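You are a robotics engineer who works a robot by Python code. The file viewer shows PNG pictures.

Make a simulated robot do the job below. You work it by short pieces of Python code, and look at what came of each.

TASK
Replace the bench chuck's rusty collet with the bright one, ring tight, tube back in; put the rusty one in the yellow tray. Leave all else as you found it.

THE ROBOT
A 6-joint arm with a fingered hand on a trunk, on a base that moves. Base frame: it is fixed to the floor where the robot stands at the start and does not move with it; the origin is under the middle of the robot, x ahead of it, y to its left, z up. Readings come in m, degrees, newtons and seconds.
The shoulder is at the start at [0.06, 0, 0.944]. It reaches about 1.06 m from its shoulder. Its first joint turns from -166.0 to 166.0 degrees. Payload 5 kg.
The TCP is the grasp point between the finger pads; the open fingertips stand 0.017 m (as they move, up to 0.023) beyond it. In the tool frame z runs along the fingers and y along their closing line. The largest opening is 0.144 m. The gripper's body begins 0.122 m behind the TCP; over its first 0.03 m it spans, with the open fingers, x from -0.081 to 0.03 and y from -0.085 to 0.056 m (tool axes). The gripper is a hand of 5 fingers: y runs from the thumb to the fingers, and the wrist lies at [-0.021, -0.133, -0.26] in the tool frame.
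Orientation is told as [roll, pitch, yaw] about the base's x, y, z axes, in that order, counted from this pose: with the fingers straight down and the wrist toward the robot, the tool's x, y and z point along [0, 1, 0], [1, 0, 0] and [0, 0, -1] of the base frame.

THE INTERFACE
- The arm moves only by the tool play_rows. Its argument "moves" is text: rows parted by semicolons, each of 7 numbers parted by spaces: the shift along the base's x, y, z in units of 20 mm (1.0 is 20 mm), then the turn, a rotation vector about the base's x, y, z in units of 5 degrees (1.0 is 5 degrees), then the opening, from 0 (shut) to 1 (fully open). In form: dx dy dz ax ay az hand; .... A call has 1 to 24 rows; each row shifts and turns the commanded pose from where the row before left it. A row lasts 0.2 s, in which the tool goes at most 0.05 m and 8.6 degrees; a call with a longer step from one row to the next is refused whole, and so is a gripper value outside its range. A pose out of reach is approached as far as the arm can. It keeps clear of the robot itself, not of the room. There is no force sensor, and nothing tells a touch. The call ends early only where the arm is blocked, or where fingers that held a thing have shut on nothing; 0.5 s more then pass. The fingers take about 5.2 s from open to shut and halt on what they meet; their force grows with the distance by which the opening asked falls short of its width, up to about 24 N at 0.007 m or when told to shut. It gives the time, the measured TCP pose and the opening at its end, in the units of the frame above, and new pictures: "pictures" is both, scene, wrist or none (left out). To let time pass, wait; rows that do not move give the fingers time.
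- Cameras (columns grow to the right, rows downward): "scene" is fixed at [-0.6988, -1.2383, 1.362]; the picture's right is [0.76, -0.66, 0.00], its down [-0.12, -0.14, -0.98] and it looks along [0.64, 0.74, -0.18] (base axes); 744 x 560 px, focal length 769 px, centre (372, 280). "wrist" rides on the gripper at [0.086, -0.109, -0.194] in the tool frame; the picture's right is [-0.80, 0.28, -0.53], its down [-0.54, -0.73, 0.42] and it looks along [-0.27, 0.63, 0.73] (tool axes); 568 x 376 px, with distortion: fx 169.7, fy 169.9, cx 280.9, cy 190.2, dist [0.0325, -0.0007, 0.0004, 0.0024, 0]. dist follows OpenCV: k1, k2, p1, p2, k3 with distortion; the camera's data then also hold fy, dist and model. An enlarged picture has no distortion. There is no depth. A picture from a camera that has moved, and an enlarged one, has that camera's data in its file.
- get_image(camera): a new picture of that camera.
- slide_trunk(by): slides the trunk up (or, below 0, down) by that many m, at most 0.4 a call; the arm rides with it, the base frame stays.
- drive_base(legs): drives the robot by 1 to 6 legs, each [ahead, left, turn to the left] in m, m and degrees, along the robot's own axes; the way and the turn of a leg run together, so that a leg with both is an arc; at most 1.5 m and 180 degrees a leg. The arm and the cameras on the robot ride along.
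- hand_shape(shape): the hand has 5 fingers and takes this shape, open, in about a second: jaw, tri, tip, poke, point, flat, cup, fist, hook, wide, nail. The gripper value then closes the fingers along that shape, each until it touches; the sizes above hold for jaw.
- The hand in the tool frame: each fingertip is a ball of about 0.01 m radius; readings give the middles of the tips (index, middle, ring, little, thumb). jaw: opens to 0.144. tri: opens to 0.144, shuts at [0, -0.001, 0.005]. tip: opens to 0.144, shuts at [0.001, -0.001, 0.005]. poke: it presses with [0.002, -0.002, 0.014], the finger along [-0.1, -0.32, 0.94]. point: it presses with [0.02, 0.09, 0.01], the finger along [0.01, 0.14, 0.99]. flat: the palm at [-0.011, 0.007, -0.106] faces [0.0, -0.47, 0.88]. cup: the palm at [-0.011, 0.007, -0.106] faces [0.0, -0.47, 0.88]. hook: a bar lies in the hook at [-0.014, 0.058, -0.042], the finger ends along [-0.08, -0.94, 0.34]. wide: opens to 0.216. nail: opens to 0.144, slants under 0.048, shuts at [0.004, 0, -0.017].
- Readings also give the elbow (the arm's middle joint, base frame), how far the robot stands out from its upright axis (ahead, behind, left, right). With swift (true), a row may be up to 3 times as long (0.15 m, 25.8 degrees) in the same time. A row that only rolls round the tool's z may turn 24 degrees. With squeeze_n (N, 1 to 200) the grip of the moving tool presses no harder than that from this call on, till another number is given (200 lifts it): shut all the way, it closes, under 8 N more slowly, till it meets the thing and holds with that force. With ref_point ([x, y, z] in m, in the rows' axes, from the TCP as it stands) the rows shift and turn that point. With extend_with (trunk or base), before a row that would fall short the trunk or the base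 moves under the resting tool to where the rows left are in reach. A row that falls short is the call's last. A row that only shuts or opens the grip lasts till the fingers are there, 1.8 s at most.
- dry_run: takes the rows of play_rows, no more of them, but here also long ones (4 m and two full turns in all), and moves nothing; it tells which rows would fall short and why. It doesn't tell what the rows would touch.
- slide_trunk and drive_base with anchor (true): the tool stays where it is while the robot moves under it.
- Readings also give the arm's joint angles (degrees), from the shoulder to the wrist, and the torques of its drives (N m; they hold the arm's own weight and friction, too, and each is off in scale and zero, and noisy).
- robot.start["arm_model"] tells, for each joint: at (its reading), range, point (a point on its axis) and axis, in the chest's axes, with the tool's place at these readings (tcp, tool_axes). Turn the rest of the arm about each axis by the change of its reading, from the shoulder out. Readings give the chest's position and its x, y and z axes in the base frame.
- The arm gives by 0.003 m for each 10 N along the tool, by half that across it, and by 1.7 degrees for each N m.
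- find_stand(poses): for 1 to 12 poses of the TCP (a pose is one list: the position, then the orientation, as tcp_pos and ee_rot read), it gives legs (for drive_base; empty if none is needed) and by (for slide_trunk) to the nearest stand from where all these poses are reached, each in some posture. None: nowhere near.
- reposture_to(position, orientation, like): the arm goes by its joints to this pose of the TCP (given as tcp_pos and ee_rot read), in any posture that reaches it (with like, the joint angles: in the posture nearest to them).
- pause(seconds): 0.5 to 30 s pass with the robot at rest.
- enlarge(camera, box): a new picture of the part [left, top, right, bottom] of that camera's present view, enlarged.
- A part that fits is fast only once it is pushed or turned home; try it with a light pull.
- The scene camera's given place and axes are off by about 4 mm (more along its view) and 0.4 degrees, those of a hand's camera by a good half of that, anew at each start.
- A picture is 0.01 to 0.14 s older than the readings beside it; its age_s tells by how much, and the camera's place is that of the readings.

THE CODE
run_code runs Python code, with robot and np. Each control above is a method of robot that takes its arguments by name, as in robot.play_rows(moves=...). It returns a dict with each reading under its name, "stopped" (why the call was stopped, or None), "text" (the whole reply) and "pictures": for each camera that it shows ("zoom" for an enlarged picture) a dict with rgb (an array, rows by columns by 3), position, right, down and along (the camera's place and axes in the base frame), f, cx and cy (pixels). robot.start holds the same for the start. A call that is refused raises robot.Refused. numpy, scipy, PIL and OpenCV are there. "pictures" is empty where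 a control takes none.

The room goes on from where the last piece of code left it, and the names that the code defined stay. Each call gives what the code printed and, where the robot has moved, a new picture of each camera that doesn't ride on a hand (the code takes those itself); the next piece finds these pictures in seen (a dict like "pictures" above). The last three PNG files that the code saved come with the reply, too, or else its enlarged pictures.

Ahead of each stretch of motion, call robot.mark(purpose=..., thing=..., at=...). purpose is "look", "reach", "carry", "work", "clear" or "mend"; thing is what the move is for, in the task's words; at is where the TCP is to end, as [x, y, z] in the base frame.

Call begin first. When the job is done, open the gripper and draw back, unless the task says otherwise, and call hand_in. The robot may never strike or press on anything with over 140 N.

Request:
begin()

```text
The code runs in /workdir/runs/start0.
time_s: 0.0
tcp_pos: [0.257, 0.3446, 0.995]
ee_rot: [-0.2, 0.0, 0.0]
finger_gap: 0.1437
shape: jaw
fingertips: [[0.0087, 0.0808, 0.0046], [-0.0165, 0.0821, 0.0055], [-0.0386, 0.0832, 0.0], [-0.0607, 0.0795, -0.0254], [0.0001, -0.0837, 0.0023]]
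joint angles: [-78.8, -19.6, 0.0, 119.9, -64.0, 89.4, 60.9]
joint torques: [0.67, -11.14, -0.46, -15.67, -2.28, -1.12, 0.0]
elbow: [0.0443, -0.0787, 1.2886]
trunk travel left (down, up): [-0.353, 0.237]
robot x, y, heading: [0.0004, -0.0, 0.1]
stands out: [0.365, 0.319, 0.45, 0.319]
chest position: [-0.0004, 0.0009, 0.9432]
chest axes: [[1.0, 0.0, 0.0001], [0.0, 1.0, -0.001], [-0.0001, 0.001, 1.0]]
at 0 s; pictures: scene
```

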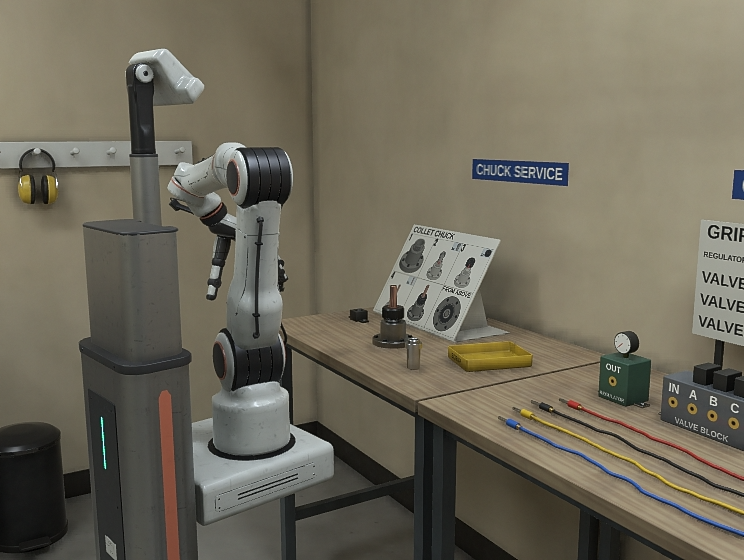

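```python
from PIL import Image
def sv(p,n):
    Image.fromarray(p['rgb']).save(n)
r=robot.enlarge(camera='scene',box=[370,215,510,345]); sv(r['pictures']['zoom'],'a.png')
r=robot.enlarge(camera='scene',box=[335,275,459,375]); sv(r['pictures']['zoom'],'b.png'); z0=r['pictures']['zoom']
print({k:v for k,v in z0.items() if k!='rgb'}, z0['rgb'].shape)
r=robot.get_image(camera='wrist'); sv(r['pictures']['wrist'],'c.png')
print({k:v for k,v in r['pictures']['wrist'].items() if k!='rgb'})
print(robot.start['arm_model'])
print(robot.start.keys())
```

```text
{'position': array([-0.6988, -1.2383,  1.362 ]), 'right': array([ 0.7556, -0.655 ,  0.    ]), 'down': array([-0.119 , -0.1373, -0.9833]), 'along': array([ 0.6441,  0.743 , -0.1817]), 'f': 4308.0, 'cx': 232.0, 'cy': 28.0, 'age_s': 0.134} (560, 744, 3)
{'position': array([0.1471, 0.4321, 1.1891]), 'right': array([ 0.2845, -0.795 ,  0.536 ]), 'down': array([-0.7264, -0.5435, -0.4207]), 'along': array([ 0.6256, -0.2696, -0.732 ]), 'f': 169.7, 'cx': 280.9, 'cy': 190.2, 'fy': 169.9, 'dist': array([ 0.0325, -0.0007,  0.0004,  0.0024,  0.    ]), 'model': 'radial', 'age_s': 0.121}
{'at': [-78.79, -19.63, 0.0, 119.89, -64.0, 89.45, 60.94], 'range': [[-164.0, 164.0], [-84.0, 118.0], [0.0, 0.0], [2.0, 147.0], [-164.0, 164.0], [-164.0, 164.0], [-172.0, 172.0]], 'point': [[0.0601, -0.0008, -0.1714], [0.0601, -0.0009, 0.0002], [0.0532, -0.036, 0.1002], [0.0443, -0.0817, 0.3465], [0.0707, 0.0519, 0.3617], [0.1241, 0.3212, 0.3123], [0.1662, 0.3213, 0.2564]], 'axis': [[-0.0001, 0.001, -1.0], [-0.9809, 0.1943, 0.0003], [0.0, 0.0, 0.0], [-0.9809, 0.1943, 0.0003], [0.1912, 0.9654, -0.1772], [-0.3038, 0.4214, -0.8545], [0.6015, 0.0008, -0.7989]], 'slides': [False, False, False, False, False, False, False], 'tcp': [0.2573, 0.3428, 0.0521], 'tool_axes':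 [[0.0, 1.0, 0.001], [1.0, 0.0, -0.0004], [-0.0004, 0.001, -1.0]]}
dict_keys(['stopped', 'text', 'time_s', 'tcp_pos', 'ee_rot', 'finger_gap', 'shape', 'fingertips', 'joint angles', 'joint torques', 'elbow', 'trunk travel left (down, up)', 'robot x, y, heading', 'stands out', 'chest position', 'chest axes', 'pictures', 'arm_model'])
at 0 s; pictures: a.png, b.png, c.png
```

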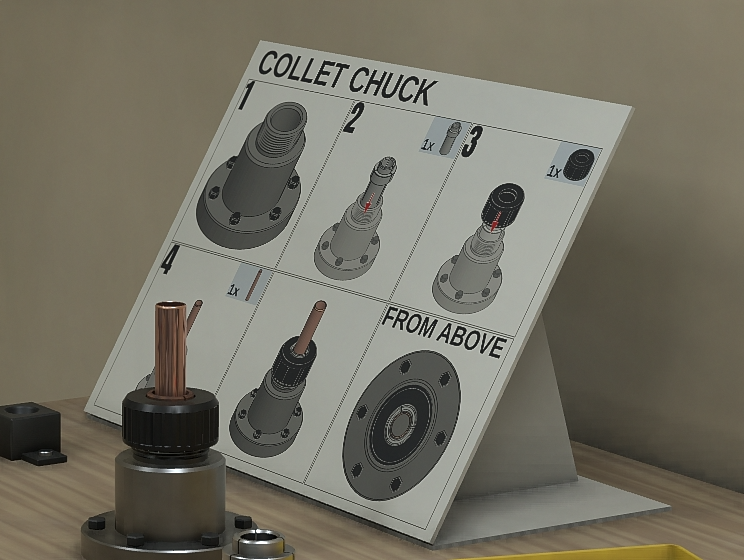

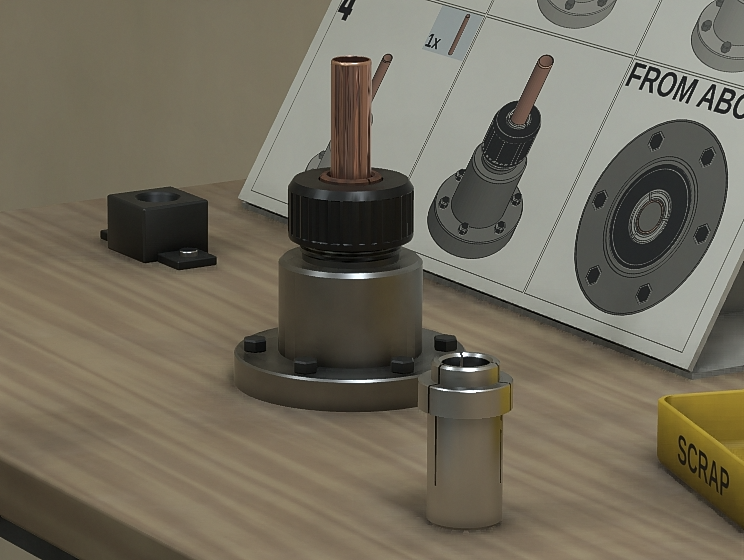

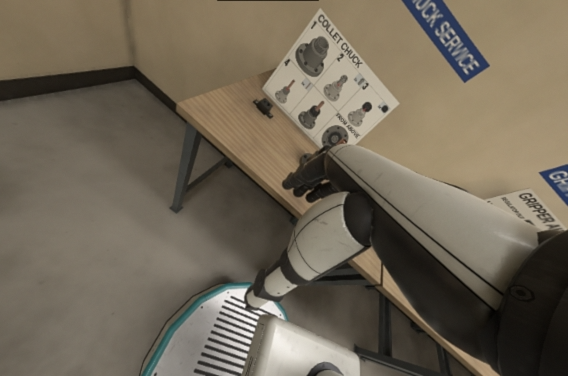

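```python
r=robot.enlarge(camera='scene',box=[420,315,544,408]); sv(r['pictures']['zoom'],'a.png'); z1=r['pictures']['zoom']
r=robot.enlarge(camera='wrist',box=[230,70,380,200]); sv(r['pictures']['zoom'],'b.png'); zw0=r['pictures']['zoom']
print({k:v for k,v in zw0.items() if k!='rgb'}, zw0['rgb'].shape)
print({k:v for k,v in z1.items() if k!='rgb'}, z1['rgb'].shape)
r=robot.enlarge(camera='scene',box=[395,220,505,303]); sv(r['pictures']['zoom'],'c.png')
w0=robot.get_image(camera='wrist')['pictures']['wrist']
s0=robot.get_image(camera='scene')['pictures']['scene']
```

```text
{'position': array([0.1471, 0.4321, 1.1891]), 'right': array([ 0.2845, -0.795 ,  0.536 ]), 'down': array([-0.7264, -0.5435, -0.4207]), 'along': array([ 0.6256, -0.2696, -0.732 ]), 'f': 499.4, 'cx': 215.1, 'cy': 347.7, 'age_s': 0.121} (377, 568, 3)
{'position': array([-0.6988, -1.2383,  1.362 ]), 'right': array([ 0.7556, -0.655 ,  0.    ]), 'down': array([-0.119 , -0.1373, -0.9833]), 'along': array([ 0.6441,  0.743 , -0.1817]), 'f': 4615.8, 'cx': -288.0, 'cy': -209.0, 'age_s': 0.134} (560, 744, 3)
at 0 s; pictures: a.png, b.png, c.png
```

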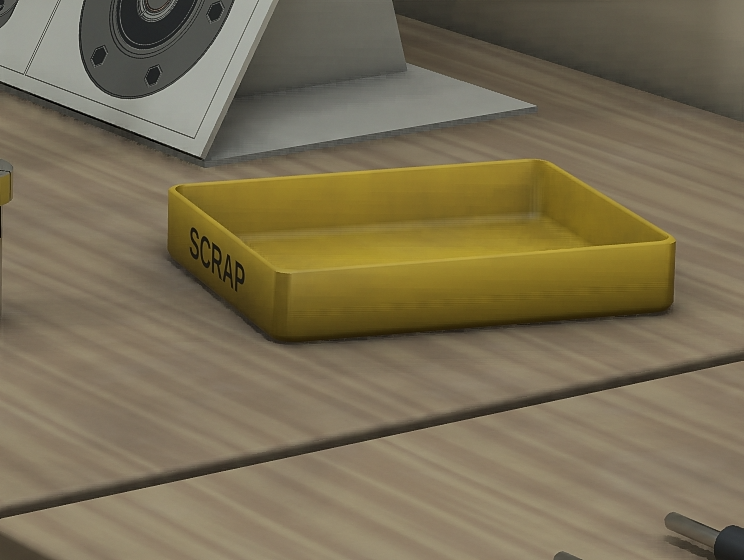

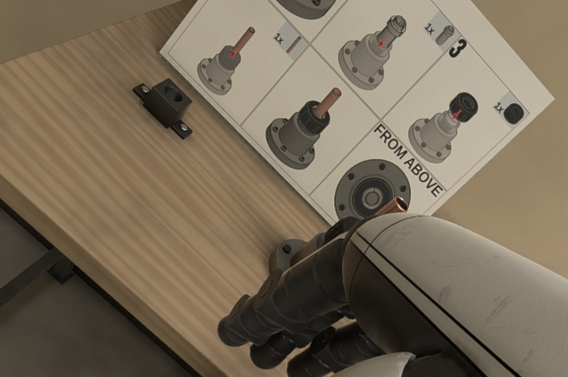

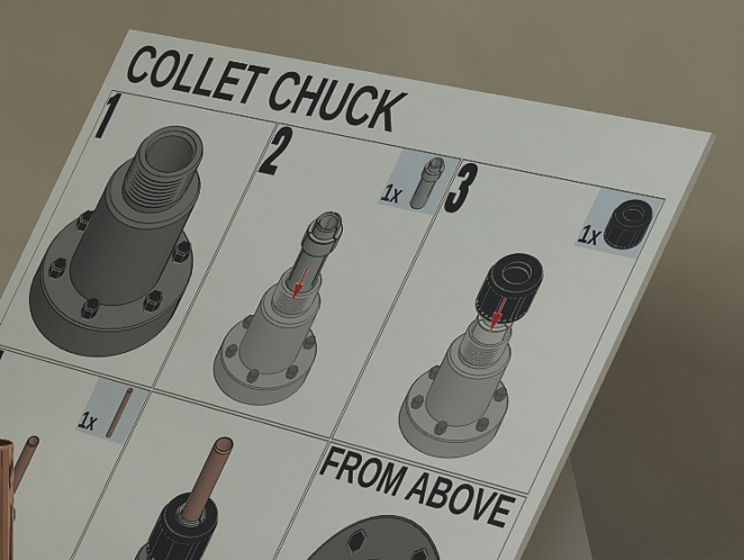

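```python
import cv2
def ray(p,u,v):
    if 'dist' in p and p.get('dist') is not None:
        K=np.array([[p['f'],0,p['cx']],[0,p.get('fy',p['f']),p['cy']],[0,0,1]])
        x,y=cv2.undistortPoints(np.array([[[u,v]]],float),K,np.array(p['dist'],float))[0,0]
    else:
        x,y=(u-p['cx'])/p['f'],(v-p['cy'])/p['f']
    d=np.array(p['right'])*x+np.array(p['down'])*y+np.array(p['along'])
    return np.array(p['position'],float),d/np.linalg.norm(d)
def tri(*rs):
    A=np.zeros((3,3));b=np.zeros(3)
    for o,d in rs:
        M=np.eye(3)-np.outer(d,d);A+=M;b+=M@o
    x=np.linalg.solve(A,b)
    return x,[float(np.linalg.norm(np.cross(x-o,d))) for o,d in rs]
def onz(p,u,v,z):
    o,d=ray(p,u,v); return o+d*(z-o[2])/d[2]
def proj(p,X):
    X=np.array(X,float)-np.array(p['position'])
    x,y,z=X@np.array(p['right']),X@np.array(p['down']),X@np.array(p['along'])
    if 'dist' in p and p.get('dist') is not None:
        K=np.array([[p['f'],0,p['cx']],[0,p.get('fy',p['f']),p['cy']],[0,0,1]])
        return cv2.projectPoints(np.stack([x,y,z],-1).reshape(-1,1,3),np.zeros(3),np.zeros(3),K,np.array(p['dist'],float))[0].squeeze()
    return np.stack([p['cx']+p['f']*x/z,p['cy']+p['f']*y/z],-1)
np.set_printoptions(precision=4,suppress=True,linewidth=150)
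print('hole',tri(ray(z0,158,196),ray(zw0,173,93)))
print('tube top',tri(ray(z0,351,60),ray(zw0,400,204)))
print('screw',tri(ray(z0,188,251),ray(zw0,184,129)))
print('card corner',tri(ray(z0,239,198),ray(zw0,160,53)))
```

```text
hole (array([0.7327, 0.4762, 0.8549]), [0.004178308934763991, 0.00417830893476412])
tube top (array([0.6372, 0.2198, 0.978 ]), [0.003660068155619436, 0.003660068155619554])
screw (array([0.7245, 0.4424, 0.832 ]), [0.004558225262515612, 0.004558225262515674])
card corner (array([0.8314, 0.524 , 0.8308]), [0.004378128350861903, 0.004378128350862172])
at 0 s; pictures: none, as the robot has not moved
```

```python
from scipy.spatial.transform import Rotation as Rot
from PIL import ImageDraw
R0=np.array([[0,1,0],[1,0,0],[0,0,-1.]]).T
def Rtool(e): return Rot.from_euler('xyz',e,degrees=True).as_matrix()@R0
def tipsw(r): return np.array(r['tcp_pos'])+np.array(r['fingertips'])@Rtool(r['ee_rot']).T
r=robot.enlarge(camera='scene',box=[180,220,304,313]); zt=r['pictures']['zoom']
print(r['text'])
im=Image.fromarray(zt['rgb']);d=ImageDraw.Draw(im)
for t in tipsw(robot.start):
    u,v=proj(zt,t); rr=0.01*zt['f']/((t-zt['position'])@zt['along']); d.ellipse([u-rr,v-rr,u+rr,v+rr],outline='red'); print(t,u,v)
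im.save('a.png')
r=robot.enlarge(camera='wrist',box=[200,140,400,330]); zz=r['pictures']['zoom']
im=Image.fromarray(zz['rgb']);d=ImageDraw.Draw(im)
for t in tipsw(robot.start):
    u,v=proj(zz,t); rr=0.01*zz['f']/((t-zz['position'])@zz['along']); d.ellipse([u-rr,v-rr,u+rr,v+rr],outline='red'); print(t,u,v)
im.save('b.png')
for z in (0.81,0.82,0.83):
    print(z,'chuck base',onz(z0,351,384,z),'collet',onz(z0,464,518,z),'tray',onz(z1,280,343,z),onz(z1,676,313,z),onz(z1,168,260,z))
```

```text
6.00 times; it has an f, cx and cy of its own
[0.3378 0.3533 0.9904] 528.0564532362221 417.6683612147978
[0.3391 0.3281 0.9896] 564.7206107130879 428.1679310971349
[0.3402 0.306  0.9951] 596.9939132949759 422.4327205058288
[0.3365 0.284  1.0206] 618.8627327394598 369.62667952108313
[0.1733 0.3447 0.9927] 185.61201547252188 468.4258589890571
[0.3378 0.3533 0.9904] 259.9494598339478 86.22794358766453
[0.3391 0.3281 0.9896] 282.85699509656257 101.87962157525887
[0.3402 0.306  0.9951] 306.6284151769924 112.09208688828355
[0.3365 0.284  1.0206] 346.38524933437634 117.48166212863609
[0.1733 0.3447 0.9927] 194.67569927924006 307.87792953054685
0.81 chuck base [0.6765 0.2596 0.81  ] collet [0.5635 0.0632 0.81  ] tray [ 0.6344 -0.0469  0.81  ] [ 0.7871 -0.1251  0.81  ] [0.6864 0.0639 0.81  ]
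0.82 chuck base [0.6516 0.2325 0.82  ] collet [0.5406 0.0396 0.82  ] tray [ 0.6102 -0.0685  0.82  ] [ 0.7602 -0.1453  0.82  ] [0.6613 0.0403 0.82  ]
0.83 chuck base [0.6266 0.2053 0.83  ] collet [0.5177 0.016  0.83  ] tray [ 0.5861 -0.0901  0.83  ] [ 0.7333 -0.1654  0.83  ] [0.6362 0.0167 0.83  ]
at 0 s; pictures: a.png, b.png
```

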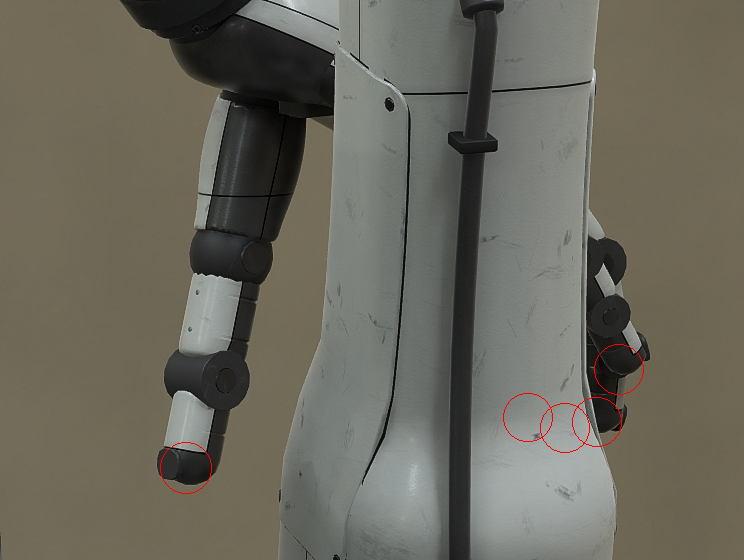

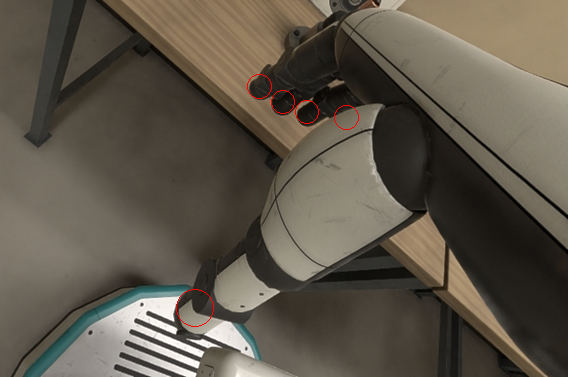

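```python
from scipy.optimize import least_squares
am=robot.start['arm_model']
q0=np.array(am['at']);PT=np.array(am['point']);AX=np.array(am['axis']);RG=np.array(am['range'])
chest=np.array(robot.start['chest position'])
def fk(q,ch=None,pts=False):
    ch=chest if ch is None else ch
    R=np.eye(3);t=np.zeros(3);P=[]
    for i in range(7):
        P.append(R@PT[i]+t+ch)
        if i==2: continue
        Ri=Rot.from_rotvec(AX[i]/np.linalg.norm(AX[i])*np.radians(q[i]-q0[i])).as_matrix()
        t=R@(PT[i]-Ri@PT[i])+t;R=R@Ri
    p=R@np.array(am['tcp'])+t+ch;Rt=R@np.array(am['tool_axes']).T
    return (p,Rt,P) if pts else (p,Rt)
idx=[0,1,3,4,5,6]
def ik(p,Rt,qi,ch=None):
    def f(x):
        q=np.zeros(7);q[idx]=x;pp,RR=fk(q,ch)
        return np.r_[pp-p,0.3*Rot.from_matrix(RR@Rt.T).as_rotvec()]
    s=least_squares(f,np.clip(np.array(qi)[idx],RG[idx,0]+1e-3,RG[idx,1]-1e-3),bounds=(RG[idx,0],RG[idx,1]))
    q=np.zeros(7);q[idx]=s.x
    return q,np.linalg.norm(s.fun)
C=np.array([0.638,0.218,0.905])
q=q0.copy()
for a in np.linspace(0,1,8):
    q,e=ik(np.array(robot.start['tcp_pos'])*(1-a)+C*a,Rtool([0,0,0]),q)
qc=q.copy();print(qc,e)
for sg in (1,-1):
    q=qc.copy()
    for y in range(0,200,15):
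        q,e=ik(C,Rtool([0,0,sg*y]),q);print(sg*y,q.round(0),round(e,4),fk(q,pts=True)[2][3].round(2),fk(q,pts=True)[2][5].round(2))
for nm,P in (('block',[0.73,0.476,0.93]),('collet',[0.53,0.03,0.88]),('tray',[0.69,-0.06,0.88])):
    q,e=ik(np.array(P),Rtool([0,0,0]),qc);print(nm,q.round(0),e)
```

```text
[-23.8815   8.8092   0.     103.853  -35.5986  41.0918  29.6187] 1.6953254583204191e-13
0 [-24.   9.   0. 104. -36.  41.  30.] 0.0 [0.14 0.04 1.29] [0.5  0.2  1.17]
15 [-20.   8.   0. 104. -15.  35.  -0.] 0.0 [0.14 0.03 1.29] [0.51 0.16 1.17]
30 [-16.  10.   0. 103.   6.  38. -35.] 0.0 [0.15 0.03 1.29] [0.53 0.13 1.17]
45 [-12.  13.   0.  99.  18.  47. -63.] 0.0 [0.17 0.02 1.28] [0.56 0.11 1.17]
60 [-10.  17.   0.  94.  21.  59. -85.] 0.0 [0.2  0.02 1.27] [0.59 0.09 1.17]
75 [  -8.   22.    0.   86.   19.   72. -103.] 0.0 [0.23 0.02 1.26] [0.62 0.08 1.17]
90 [  -8.   28.    0.   78.   13.   86. -118.] 0.0 [0.26 0.03 1.24] [0.66 0.08 1.17]
105 [  -9.   34.    0.   68.    6.  101. -134.] 0.0 [0.29 0.03 1.21] [0.69 0.09 1.17]
120 [ -10.   41.    0.   57.   -5.  117. -151.] 0.0 [0.32 0.04 1.19] [0.72 0.11 1.17]
135 [ -11.   48.    0.   45.  -19.  136. -171.] 0.0 [0.34 0.06 1.15] [0.75 0.14 1.17]
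150 [ -15.   43.    0.   54.  -20.  128. -172.] 0.0532 [0.32 0.07 1.18] [0.72 0.18 1.17]
165 [ -20.   38.    0.   61.  -22.  119. -172.] 0.1081 [0.3  0.09 1.2 ] [0.68 0.23 1.17]
180 [ -25.   34.    0.   69.  -26.  111. -172.] 0.1588 [0.27 0.1  1.22] [0.64 0.27 1.16]
195 [ -31.   30.    0.   79.  -32.  102. -172.] 0.2036 [0.24 0.11 1.23] [0.58 0.31 1.14]
0 [-24.   9.   0. 104. -36.  41.  30.] 0.0 [0.14 0.04 1.29] [0.5  0.2  1.17]
-15 [-28.  11.   0. 101. -49.  52.  49.] 0.0 [0.15 0.05 1.28] [0.5  0.23 1.17]
-30 [-31.  15.   0.  96. -57.  65.  62.] 0.0 [0.17 0.06 1.28] [0.51 0.27 1.17]
-45 [-32.  20.   0.  90. -62.  79.  70.] 0.0 [0.19 0.08 1.26] [0.53 0.3  1.17]
-60 [-33.  25.   0.  82. -66.  94.  75.] 0.0 [0.22 0.1  1.25] [0.55 0.32 1.17]
-75 [-33.  31.   0.  73. -70. 109.  78.] 0.0 [0.24 0.12 1.23] [0.58 0.34 1.17]
-90 [-32.  38.   0.  62. -75. 125.  79.] 0.0 [0.27 0.13 1.2 ] [0.62 0.35 1.17]
-105 [-31.  45.   0.  51. -83. 143.  76.] 0.0 [0.3  0.14 1.17] [0.65 0.35 1.17]
-120 [-29.  50.   0.  42. -95. 164.  69.] 0.0059 [0.32 0.14 1.14] [0.68 0.34 1.16]
-135 [-27.  49.   0.  44. -88. 164.  84.] 0.0248 [0.32 0.13 1.15] [0.69 0.32 1.16]
-150 [-24.  49.   0.  45. -79. 164.  98.] 0.0363 [0.33 0.12 1.15] [0.7  0.29 1.16]
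-165 [-21.  49.   0.  44. -70. 164. 113.] 0.0393 [0.33 0.11 1.14] [0.72 0.26 1.16]
-180 [-19.  51.   0.  41. -61. 164. 128.] 0.0338 [0.34 0.09 1.14] [0.73 0.23 1.16]
-195 [-16.  53.   0.  37. -53. 164. 142.] 0.0203 [0.35 0.08 1.13] [0.75 0.2  1.16]
block [-40.  49.   0.  40. -47.  75.  25.] 6.162452796428304e-10
collet [ -2. -13.   0. 131. -10.  29.  -4.] 5.358517232603877e-10
tray [  9.  13.   0. 103.   3.  33. -26.] 8.390351346278077e-12
at 0 s; pictures: none, as the robot has not moved
```

```python
S={'p':np.array(robot.start['tcp_pos'],float),'R':Rtool(robot.start['ee_rot']),'h':1.0}
last=robot.start
def show(r):
    print({k:r[k] for k in ('stopped','time_s','tcp_pos','ee_rot','finger_gap')});print('tips',r['fingertips']);print('q',r['joint angles'],'tau',r['joint torques'],'chest',r['chest position'])
def play(rows,**kw):
    global last
    txt=';'.join(' '.join('%.4f'%v for v in r) for r in rows)
    r=robot.play_rows(moves=txt,**kw);last=r
    for w in rows:
        S['p']=S['p']+np.array(w[:3])*0.02;S['R']=Rot.from_rotvec(np.radians(np.array(w[3:6])*5)).as_matrix()@S['R'];S['h']=w[6]
    if r['stopped']: print('STOPPED',r['stopped'],r['text'])
    return r
def mkrows(pts,e=None,h=None,v=0.035,w=7.0,n=None,rad=0.03,hfrac=0.0):
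    """smooth path through pts (corners rounded), eased in time"""
    P=[S['p']]+[np.array(p,float) for p in pts]
    Q=[P[0]]
    for i in range(1,len(P)-1):
        a,b,c=P[i-1],P[i],P[i+1];la,lc=np.linalg.norm(a-b),np.linalg.norm(c-b)
        a2=b+(a-b)/la*min(rad,la/2);c2=b+(c-b)/lc*min(rad,lc/2)
        for t in np.linspace(0,1,12): Q.append((1-t)**2*a2+2*t*(1-t)*b+t*t*c2)
    Q.append(P[-1]);Q=np.array(Q);s=np.r_[0,np.cumsum(np.linalg.norm(np.diff(Q,axis=0),axis=1))]
    rv=np.zeros(3) if e is None else np.degrees(Rot.from_matrix(Rtool(e)@S['R'].T).as_rotvec())
    if n is None: n=int(np.ceil(max(s[-1]/v,np.linalg.norm(rv)/w)))+2
    wts=np.minimum(1,np.minimum(np.arange(1,n+1),np.arange(n,0,-1))/3.0);f=np.r_[0,np.cumsum(wts)]/wts.sum()
    X=np.stack([np.interp(f*s[-1],s,Q[:,k]) for k in range(3)],1) if s[-1]>1e-9 else np.repeat(Q[:1],n+1,0)
    h=S['h'] if h is None else h
    return [list((X[i+1]-X[i])/0.02)+list(rv*(f[i+1]-f[i])/5)+[h if f[i+1]>hfrac else S['h']] for i in range(n)]
def go(pts,e=None,h=None,v=0.035,w=7.0,n=None,rad=0.03,hfrac=0.0,**kw):
    rows=mkrows(pts,e,h,v,w,n,rad,hfrac);assert len(rows)<=24,len(rows)
    r=play(rows,**kw);show(r);return r
def zoom(cam,X,wpx,name=None):
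    p=robot.get_image(camera=cam)['pictures'][cam]
    u,v=proj(p,X);H,W=p['rgb'].shape[:2];hp=wpx*H/W
    l=int(round(np.clip(u-wpx/2,0,W-wpx)));t=int(round(np.clip(v-hp/2,0,H-hp)))
    z=robot.enlarge(camera=cam,box=[l,t,l+int(wpx),t+int(round(hp))])['pictures']['zoom']
    if name: sv(z,name)
    return z
robot.mark(purpose='reach',thing='tube',at=[0.637,0.222,0.965])
r=robot.hand_shape(shape='tri');show(r)
r=go([[0.50,0.265,1.035],[0.637,0.222,1.025]],e=[0,0,0],h=0.55,v=0.04,rad=0.07,pictures='wrist')
w1=r['pictures']['wrist'];sv(w1,'a.png')
zw1=zoom('wrist',[0.637,0.219,0.92],110,'b.png')
zs1=zoom('scene',[0.637,0.219,0.95],124,'c.png');r1=r
```

```text
{'stopped': None, 'time_s': 0.9, 'tcp_pos': [0.2561, 0.3451, 0.9953], 'ee_rot': [-0.2, 0.0, 0.0], 'finger_gap': 0.1422}
tips [[0.0114, 0.081, 0.0049], [-0.0124, 0.0819, 0.0066], [-0.0361, -0.01, -0.0745], [-0.0517, -0.0127, -0.0794], [0.0001, -0.0837, 0.0023]]
q [-78.8, -19.6, 0.0, 119.8, -64.1, 89.7, 60.8] tau [0.85, -10.67, -0.41, -15.54, -2.21, -1.2, 0.05] chest [-0.0005, 0.0009, 0.9432]
{'stopped': None, 'time_s': 4.0, 'tcp_pos': [0.6375, 0.22, 1.0245], 'ee_rot': [0.0, 0.2, 0.2], 'finger_gap': 0.079}
tips [[0.0124, 0.0482, 0.0057], [-0.0124, 0.0502, 0.0064], [-0.0359, -0.0098, -0.0786], [-0.0523, -0.0121, -0.0878], [0.0003, -0.0507, 0.0049]]
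q [-24.0, 5.8, 0.0, 90.4, -34.2, 59.4, 15.4] tau [1.54, -24.42, -0.63, -17.31, -0.73, -2.0, 0.06] chest [0.0002, 0.0018, 0.9429]
at 4 s; pictures: scene, a.png, b.png, c.png
```

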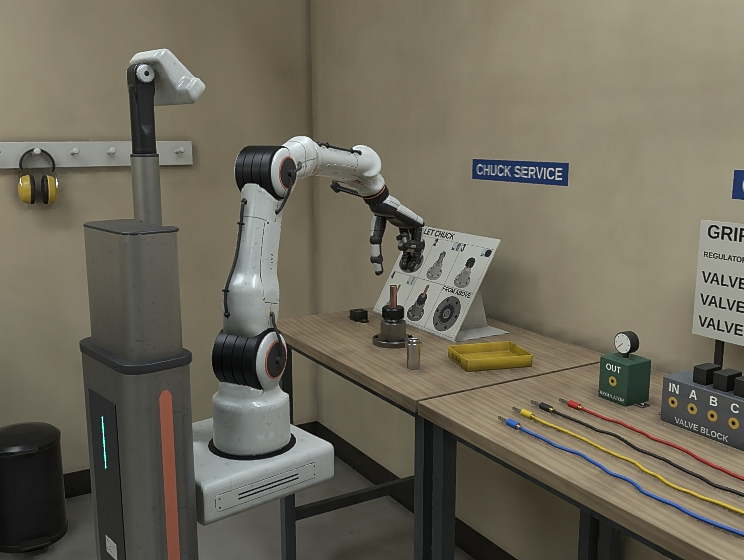

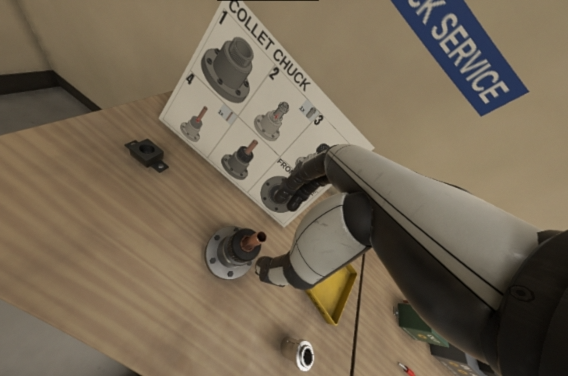

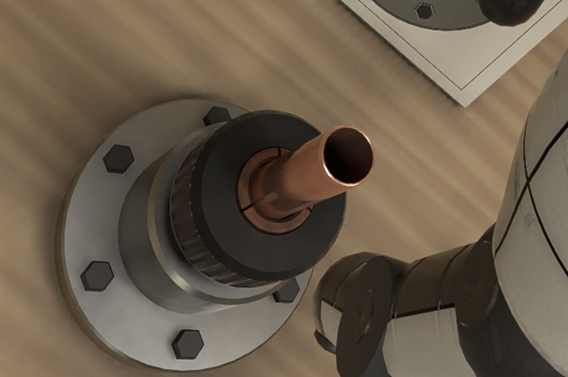

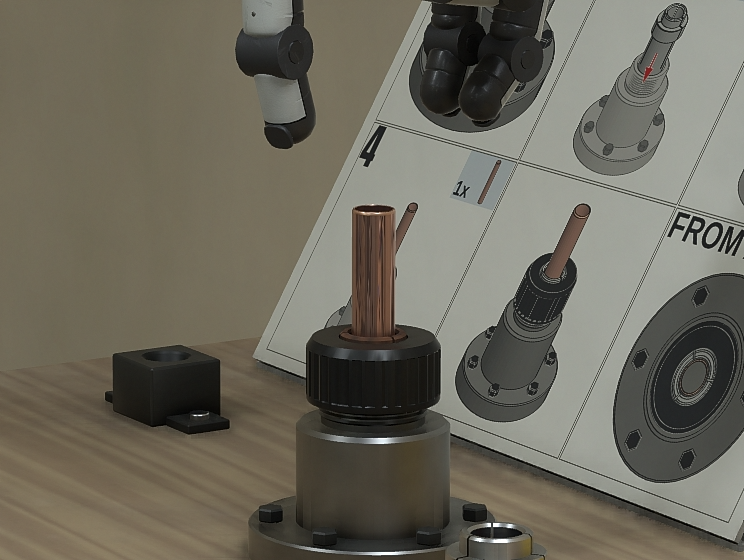

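```python
zb1=zoom('wrist',[0.73,0.476,0.85],95,'a.png')
zc1=zoom('wrist',[0.53,0.03,0.87],95,'b.png')
def big(p,box,k,name,draw=None):
    im=Image.fromarray(p['rgb']).crop(box).resize(((box[2]-box[0])*k,(box[3]-box[1])*k),Image.LANCZOS)
    if draw:
        d=ImageDraw.Draw(im)
        for pts,col in draw:
            uv=(np.atleast_2d(proj(p,pts))-np.array(box[:2])+0.5)*k-0.5
            for u,v in uv: d.ellipse([u-0.8,v-0.8,u+0.8,v+0.8],fill=col)
    if name: im.save(name)
    return im
def circ(c,r,n=48,R=np.eye(3)):
    a=np.linspace(0,2*np.pi,n,endpoint=False);return np.array(c)+r*np.stack([np.cos(a),np.sin(a),0*a],1)@R.T
def ball(p,c,r=0.01):
    d=c-p['position'];d/=np.linalg.norm(d);x=np.cross(d,[0.3,0.2,1]);x/=np.linalg.norm(x);return circ(c,r,24,np.stack([x,np.cross(d,x),d],1))
big(zs1,[220,0,580,240],3,'c.png',[(ball(zs1,t),'red') for t in tipsw(r1)])
print('tube top',tri(ray(zs1,374,208),ray(zw1,348,156)), tri(ray(zw0,400,204),ray(zw1,348,156)))
print('collet top',tri(ray(zs1,374,332),ray(zw1,275,190)))
print({k:v for k,v in zw1.items() if k!='rgb'});print({k:v for k,v in zb1.items() if k!='rgb'});print({k:v for k,v in zc1.items() if k!='rgb'})
```

```text
tube top (array([0.6356, 0.22  , 0.9807]), [0.003186336809997182, 0.0031863368099970244]) (array([0.6352, 0.2203, 0.9749]), [0.00016229952300123057, 0.00016229952300124772])
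collet top (array([0.6359, 0.2204, 0.9254]), [0.003391059271107194, 0.003391059271107292])
{'position': array([0.5298, 0.3072, 1.2191]), 'right': array([ 0.2873, -0.7959,  0.533 ]), 'down': array([-0.7262, -0.5438, -0.4206]), 'along': array([ 0.6246, -0.2662, -0.7342]), 'f': 880.2, 'cx': 448.4, 'cy': -85.4, 'age_s': 0.129}
{'position': array([0.5298, 0.3072, 1.2191]), 'right': array([ 0.2873, -0.7959,  0.533 ]), 'down': array([-0.7262, -0.5438, -0.4206]), 'along': array([ 0.6246, -0.2662, -0.7342]), 'f': 1024.8, 'cx': 1078.5, 'cy': 430.8, 'age_s': 0.129}
{'position': array([0.5298, 0.3072, 1.2191]), 'right': array([ 0.2873, -0.7959,  0.533 ]), 'down': array([-0.7262, -0.5438, -0.4206]), 'along': array([ 0.6246, -0.2662, -0.7342]), 'f': 1036.6, 'cx': 174.7, 'cy': -724.5, 'age_s': 0.129}
at 4 s; pictures: a.png, b.png, c.png
```

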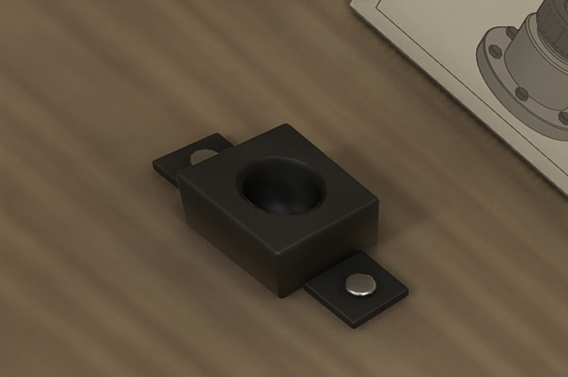

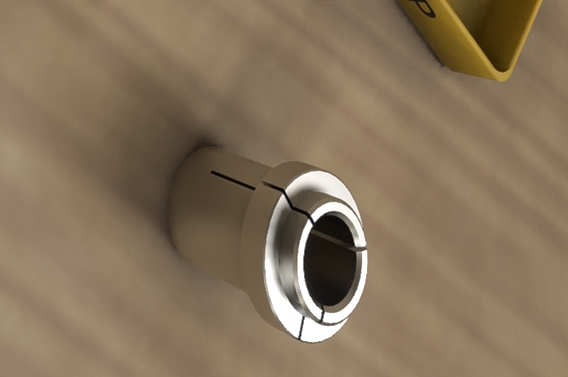

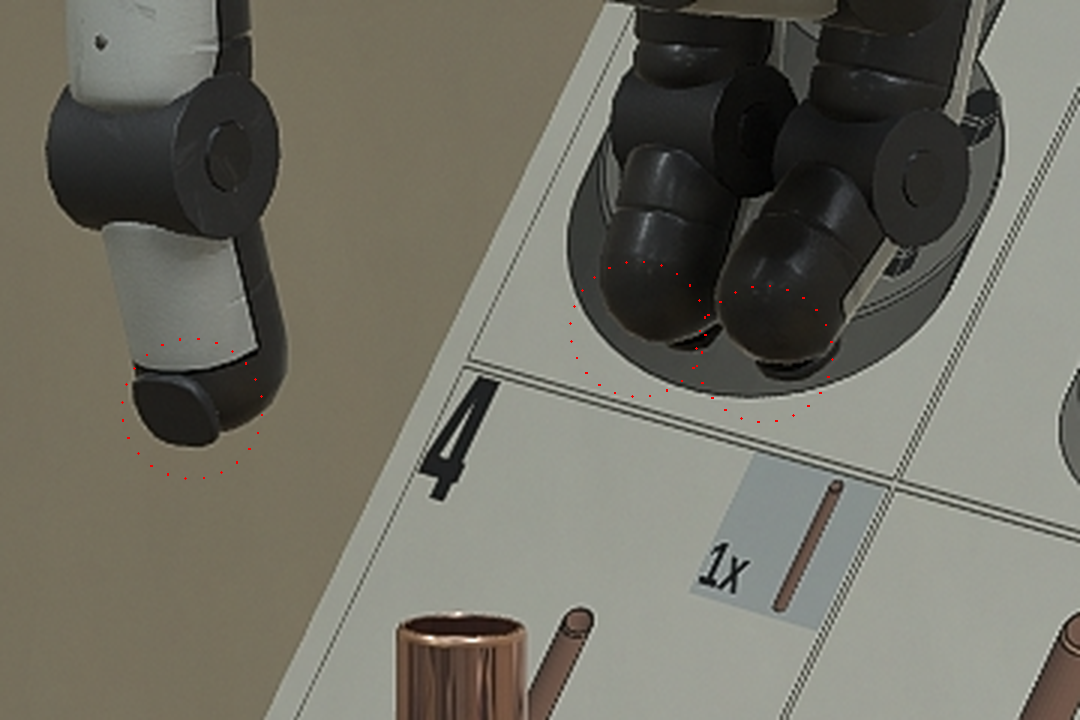

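```python
CAL={'s':np.zeros(6),'w':np.zeros(6)}
def kind(p): return 's' if abs(p['position'][1]+1.2383)<0.02 else 'w'
def cor(p,cal=None):
    if p.get('cor'): return p
    c=(cal or CAL)[kind(p)];M=np.stack([p['right'],p['down'],p['along']],1)
    M2=M@Rot.from_rotvec(c[3:]).as_matrix();q=dict(p);q['position']=np.array(p['position'])+M@c[:3];q['right'],q['down'],q['along']=M2.T;q['cor']=True
    return q
OBS=[('tube',zs1,374,208.5,1),('tube',zw1,348,156,1.5),('tube',zw0,400,204,2),
('ctop',zs1,374,332,1.5),('ctop',zw1,275,190,2),
('hole',zs1,167,354,1),('hole',zb1,282,186,2),('hole',zw0,173,93,1.5),
('screw',zs1,200,413,1),('screw',zb1,361,284,2),('screw',zw0,184,129,1.5),
('bright',z0,465,359,1),('bright',zc1,331,263,2.5),
('card1',z1,203,160,2),('card1',zw1,465,106,2),('card0',z0,239,198,2),('card0',zw0,160,53,1.5)]
t1=tipsw(r1)
FIX=[(t1[0],zs1,439.3,95,4),(t1[1],zs1,481,100.7,4),(t1[4],zs1,293,122.7,4)]
def bundle():
    names=sorted(set(o[0] for o in OBS))
    X0=[tri(*[ray(o[1],o[2],o[3]) for o in OBS if o[0]==n])[0] for n in names]
    def f(x):
        cal={'s':x[:6],'w':x[6:12]};X=dict(zip(names,x[12:].reshape(-1,3)))
        res=[x[:6]/np.array([.003,.003,.005,.005,.005,.005]),x[6:12]/np.array([.0017,.0017,.003,.003,.003,.003])]
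        for n,p,u,v,s in OBS: res.append((proj(cor(p,cal),X[n])-[u,v])/s)
        for P,p,u,v,s in FIX: res.append((proj(cor(p,cal),P)-[u,v])/s)
        res.append((X['tube'][:2]-X['ctop'][:2])/0.0004)
        return np.concatenate(res)
    s=least_squares(f,np.r_[np.zeros(12),np.ravel(X0)],x_scale=1e-3)
    CAL['s'],CAL['w']=s.x[:6],s.x[6:12];sd=np.sqrt(np.diag(np.linalg.inv(s.jac.T@s.jac)))
    print(CAL,'cost',s.cost)
    X=dict(zip(names,s.x[12:].reshape(-1,3)))
    for i,n in enumerate(names): print(n,X[n],sd[12+3*i:15+3*i])
    print(s.fun.round(1));return X
X=bundle()
zf1=zoom('wrist',np.array(r1['tcp_pos'])+[0.0,0,0],190)
big(cor(zf1),[150,0,450,377],3,'a.png',[(ball(zf1,t),'red') for t in t1[[0,1,4]]])
c=X['tube'][:2]
def zat(p,u,v,c):
    o,d=ray(cor(p),u,v);t=((np.array(c[:2])-o[:2])@d[:2])/(d[:2]@d[:2]);return o+t*d
for nm,v in (('tubetop',60),('collet top',175),('ring top',180),('ring bot',238),('body top',258),('flange top',355),('flange bot',384)): print(nm,zat(z0,351,v,c))
for nm,v in (('top',359),('collar top',379),('collar bot',404),('bot',517)): print(nm,zat(z0,465,v,X['bright']))
```

```text
{'s': array([-0.0006,  0.0004, -0.0005, -0.0032, -0.0013, -0.0026]), 'w': array([ 0.0002, -0.0002, -0.0004,  0.0009, -0.0006, -0.0006])} cost 2.9642098741254443
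bright [0.5227 0.0251 0.8902] [0.0019 0.0019 0.0012]
card0 [0.8311 0.5259 0.8264] [0.0032 0.0031 0.0019]
card1 [0.7581 0.1146 0.8246] [0.002  0.0019 0.0016]
ctop [0.6355 0.2205 0.9199] [0.0016 0.0016 0.0012]
hole [0.732  0.4772 0.8511] [0.0019 0.0021 0.0015]
screw [0.7268 0.4455 0.8277] [0.0019 0.002  0.0015]
tube [0.6354 0.2205 0.9753] [0.0015 0.0016 0.0011]
[-0.2  0.1 -0.1 -0.6 -0.3 -0.5  0.1 -0.1 -0.1  0.3 -0.2 -0.2 -0.  -0.  -0.2 -0.3  0.2  0.3 -0.7  0.3  0.9  0.  -0.1  0.   0.  -0.1  0.2  0.2  0.3
  0.  -0.2  0.5 -0.1 -1.2  0.1 -0.  -0.1  0.1  0.4 -0.3 -0.5  0.3  0.  -0.1 -0.1  0.1  0.2 -0.1  0.3  0.5 -0.4 -0.5 -0.1 -0.2]
tubetop [0.6353 0.2206 0.9749]
collet top [0.6356 0.2203 0.9199]
ring top [0.6356 0.2203 0.9175]
ring bot [0.6358 0.2201 0.8895]
body top [0.6358 0.2201 0.8798]
flange top [0.6361 0.2199 0.8326]
flange bot [0.6362 0.2198 0.8184]
top [0.5227 0.0251 0.8902]
collar top [0.5228 0.025  0.8815]
collar bot [0.5229 0.0249 0.8707]
bot [0.5233 0.0245 0.8211]
at 4 s; pictures: a.png
```

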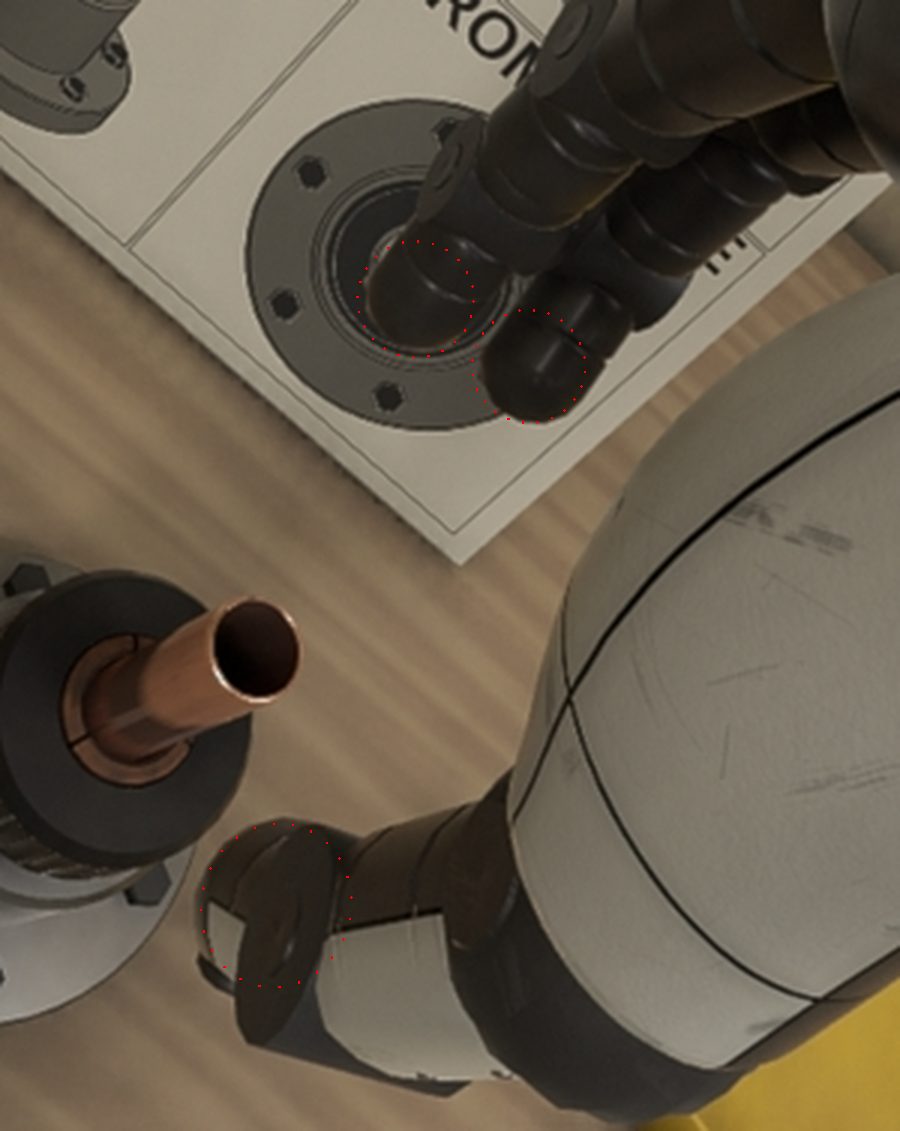

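```python
CH=np.array([0.6355,0.2205])
LOG=[]
def off(r):
    d=np.array(r['tcp_pos'])-S['p'];LOG.append((S['p'].copy(),d));print('cmd',S['p'],'meas-cmd',d)
r=go([[0.6340,0.2218,0.960]],h=0.27,v=0.02);off(r);r2=r
zw2=zoom('wrist',[0.6355,0.2205,0.95],110)
zs2=zoom('scene',[0.6355,0.2205,0.93],124)
def ov(p,r,extra=[],name='a.png',k=2,box=None):
    p=cor(p);H,W=p['rgb'].shape[:2]
    return big(p,box or [0,0,W,H],k,name,[(ball(p,t),'red') for t in tipsw(r)[[0,1,4]]]+[(e,'lime') for e in extra])
ex=[circ([*CH,0.975],0.009),circ([*CH,0.92],0.0135)]
ov(zw2,r,ex,'a.png');ov(zs2,r,ex,'b.png',box=[172,80,572,480])
```

```text
{'stopped': None, 'time_s': 6.2, 'tcp_pos': [0.6341, 0.2229, 0.9615], 'ee_rot': [0.1, 0.1, 0.2], 'finger_gap': 0.0381}
tips [[0.012, 0.028, 0.0063], [-0.0123, 0.0291, 0.0064], [-0.0352, -0.0098, -0.0783], [-0.0507, -0.0127, -0.0867], [0.0001, -0.0307, 0.0039]]
q [-24.3, 6.0, 0.0, 99.0, -34.1, 49.3, 22.9] tau [1.08, -23.94, -0.55, -16.83, -0.63, -1.88, 0.07] chest [0.0002, 0.0018, 0.9429]
cmd [0.634  0.2218 0.96  ] meas-cmd [0.0001 0.0011 0.0015]
at 6 s; pictures: scene, a.png, b.png
```

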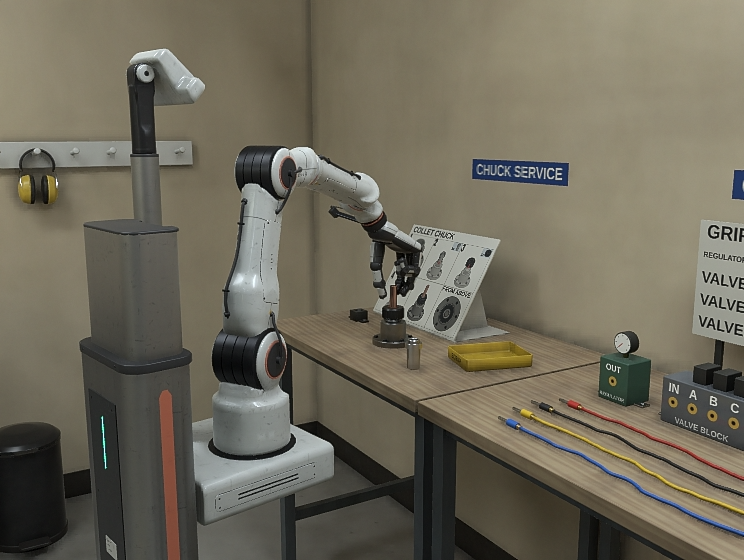

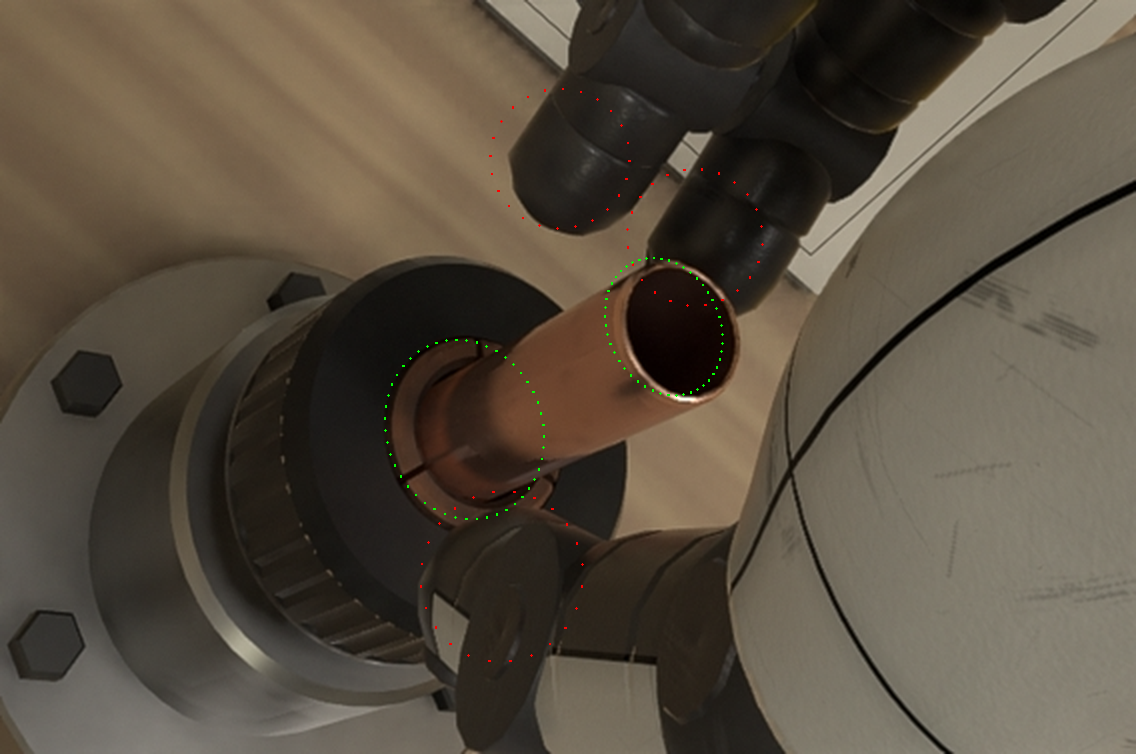

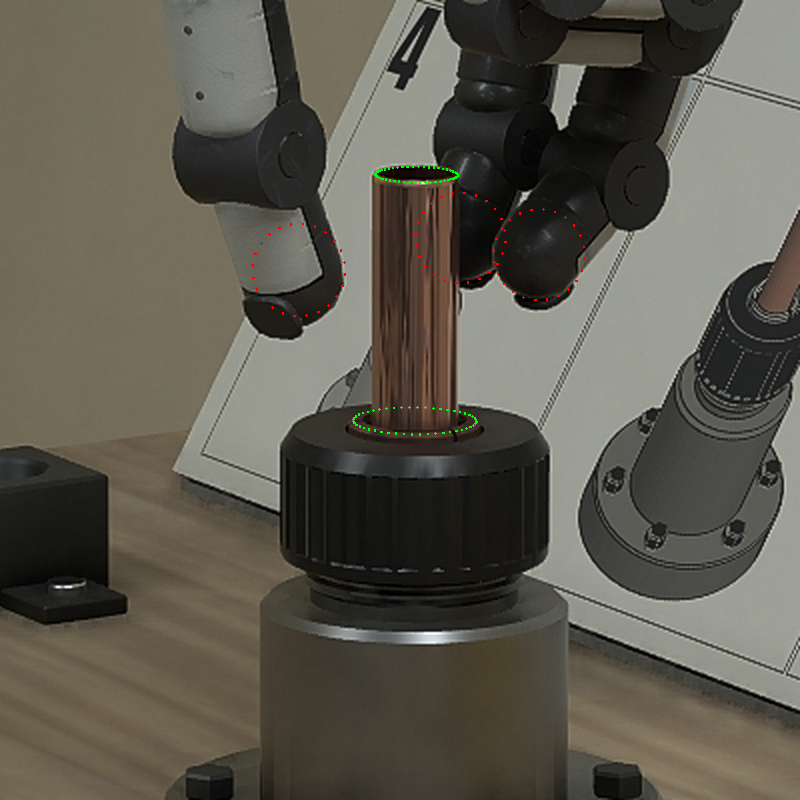

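```python
print(zw2['position']-np.array(r2['tcp_pos']))
r=play([[0,-0.1,0,0,0,0,0.18],[0,0,0,0,0,0,0]],squeeze_n=16);show(r);off(r);r3=r
zw3=zoom('wrist',[0.6355,0.2205,0.95],110)
zs3=zoom('scene',[0.6355,0.2205,0.93],124)
print(zw3['position']-np.array(r3['tcp_pos']))
ov(zw3,r,ex,'a.png');ov(zs3,r,ex,'b.png',box=[172,80,572,480])
```

```text
[-0.1091  0.0846  0.1948]
{'stopped': None, 'time_s': 8.0, 'tcp_pos': [0.6333, 0.2202, 0.9592], 'ee_rot': [0.1, 0.1, 0.2], 'finger_gap': 0.0102}
tips [[0.0136, 0.0145, 0.0059], [-0.0118, 0.0141, 0.0052], [-0.0353, -0.0107, -0.0853], [-0.0512, -0.0115, -0.0937], [-0.0003, -0.016, 0.0041]]
q [-24.1, 5.9, 0.0, 99.3, -33.9, 49.0, 22.9] tau [0.62, -24.9, -0.5, -17.79, -0.71, -1.95, 0.04] chest [0.0003, 0.0018, 0.9429]
cmd [0.634  0.2198 0.96  ] meas-cmd [-0.0007  0.0004 -0.0008]
[-0.1085  0.0856  0.195 ]
at 8 s; pictures: scene, a.png, b.png
```

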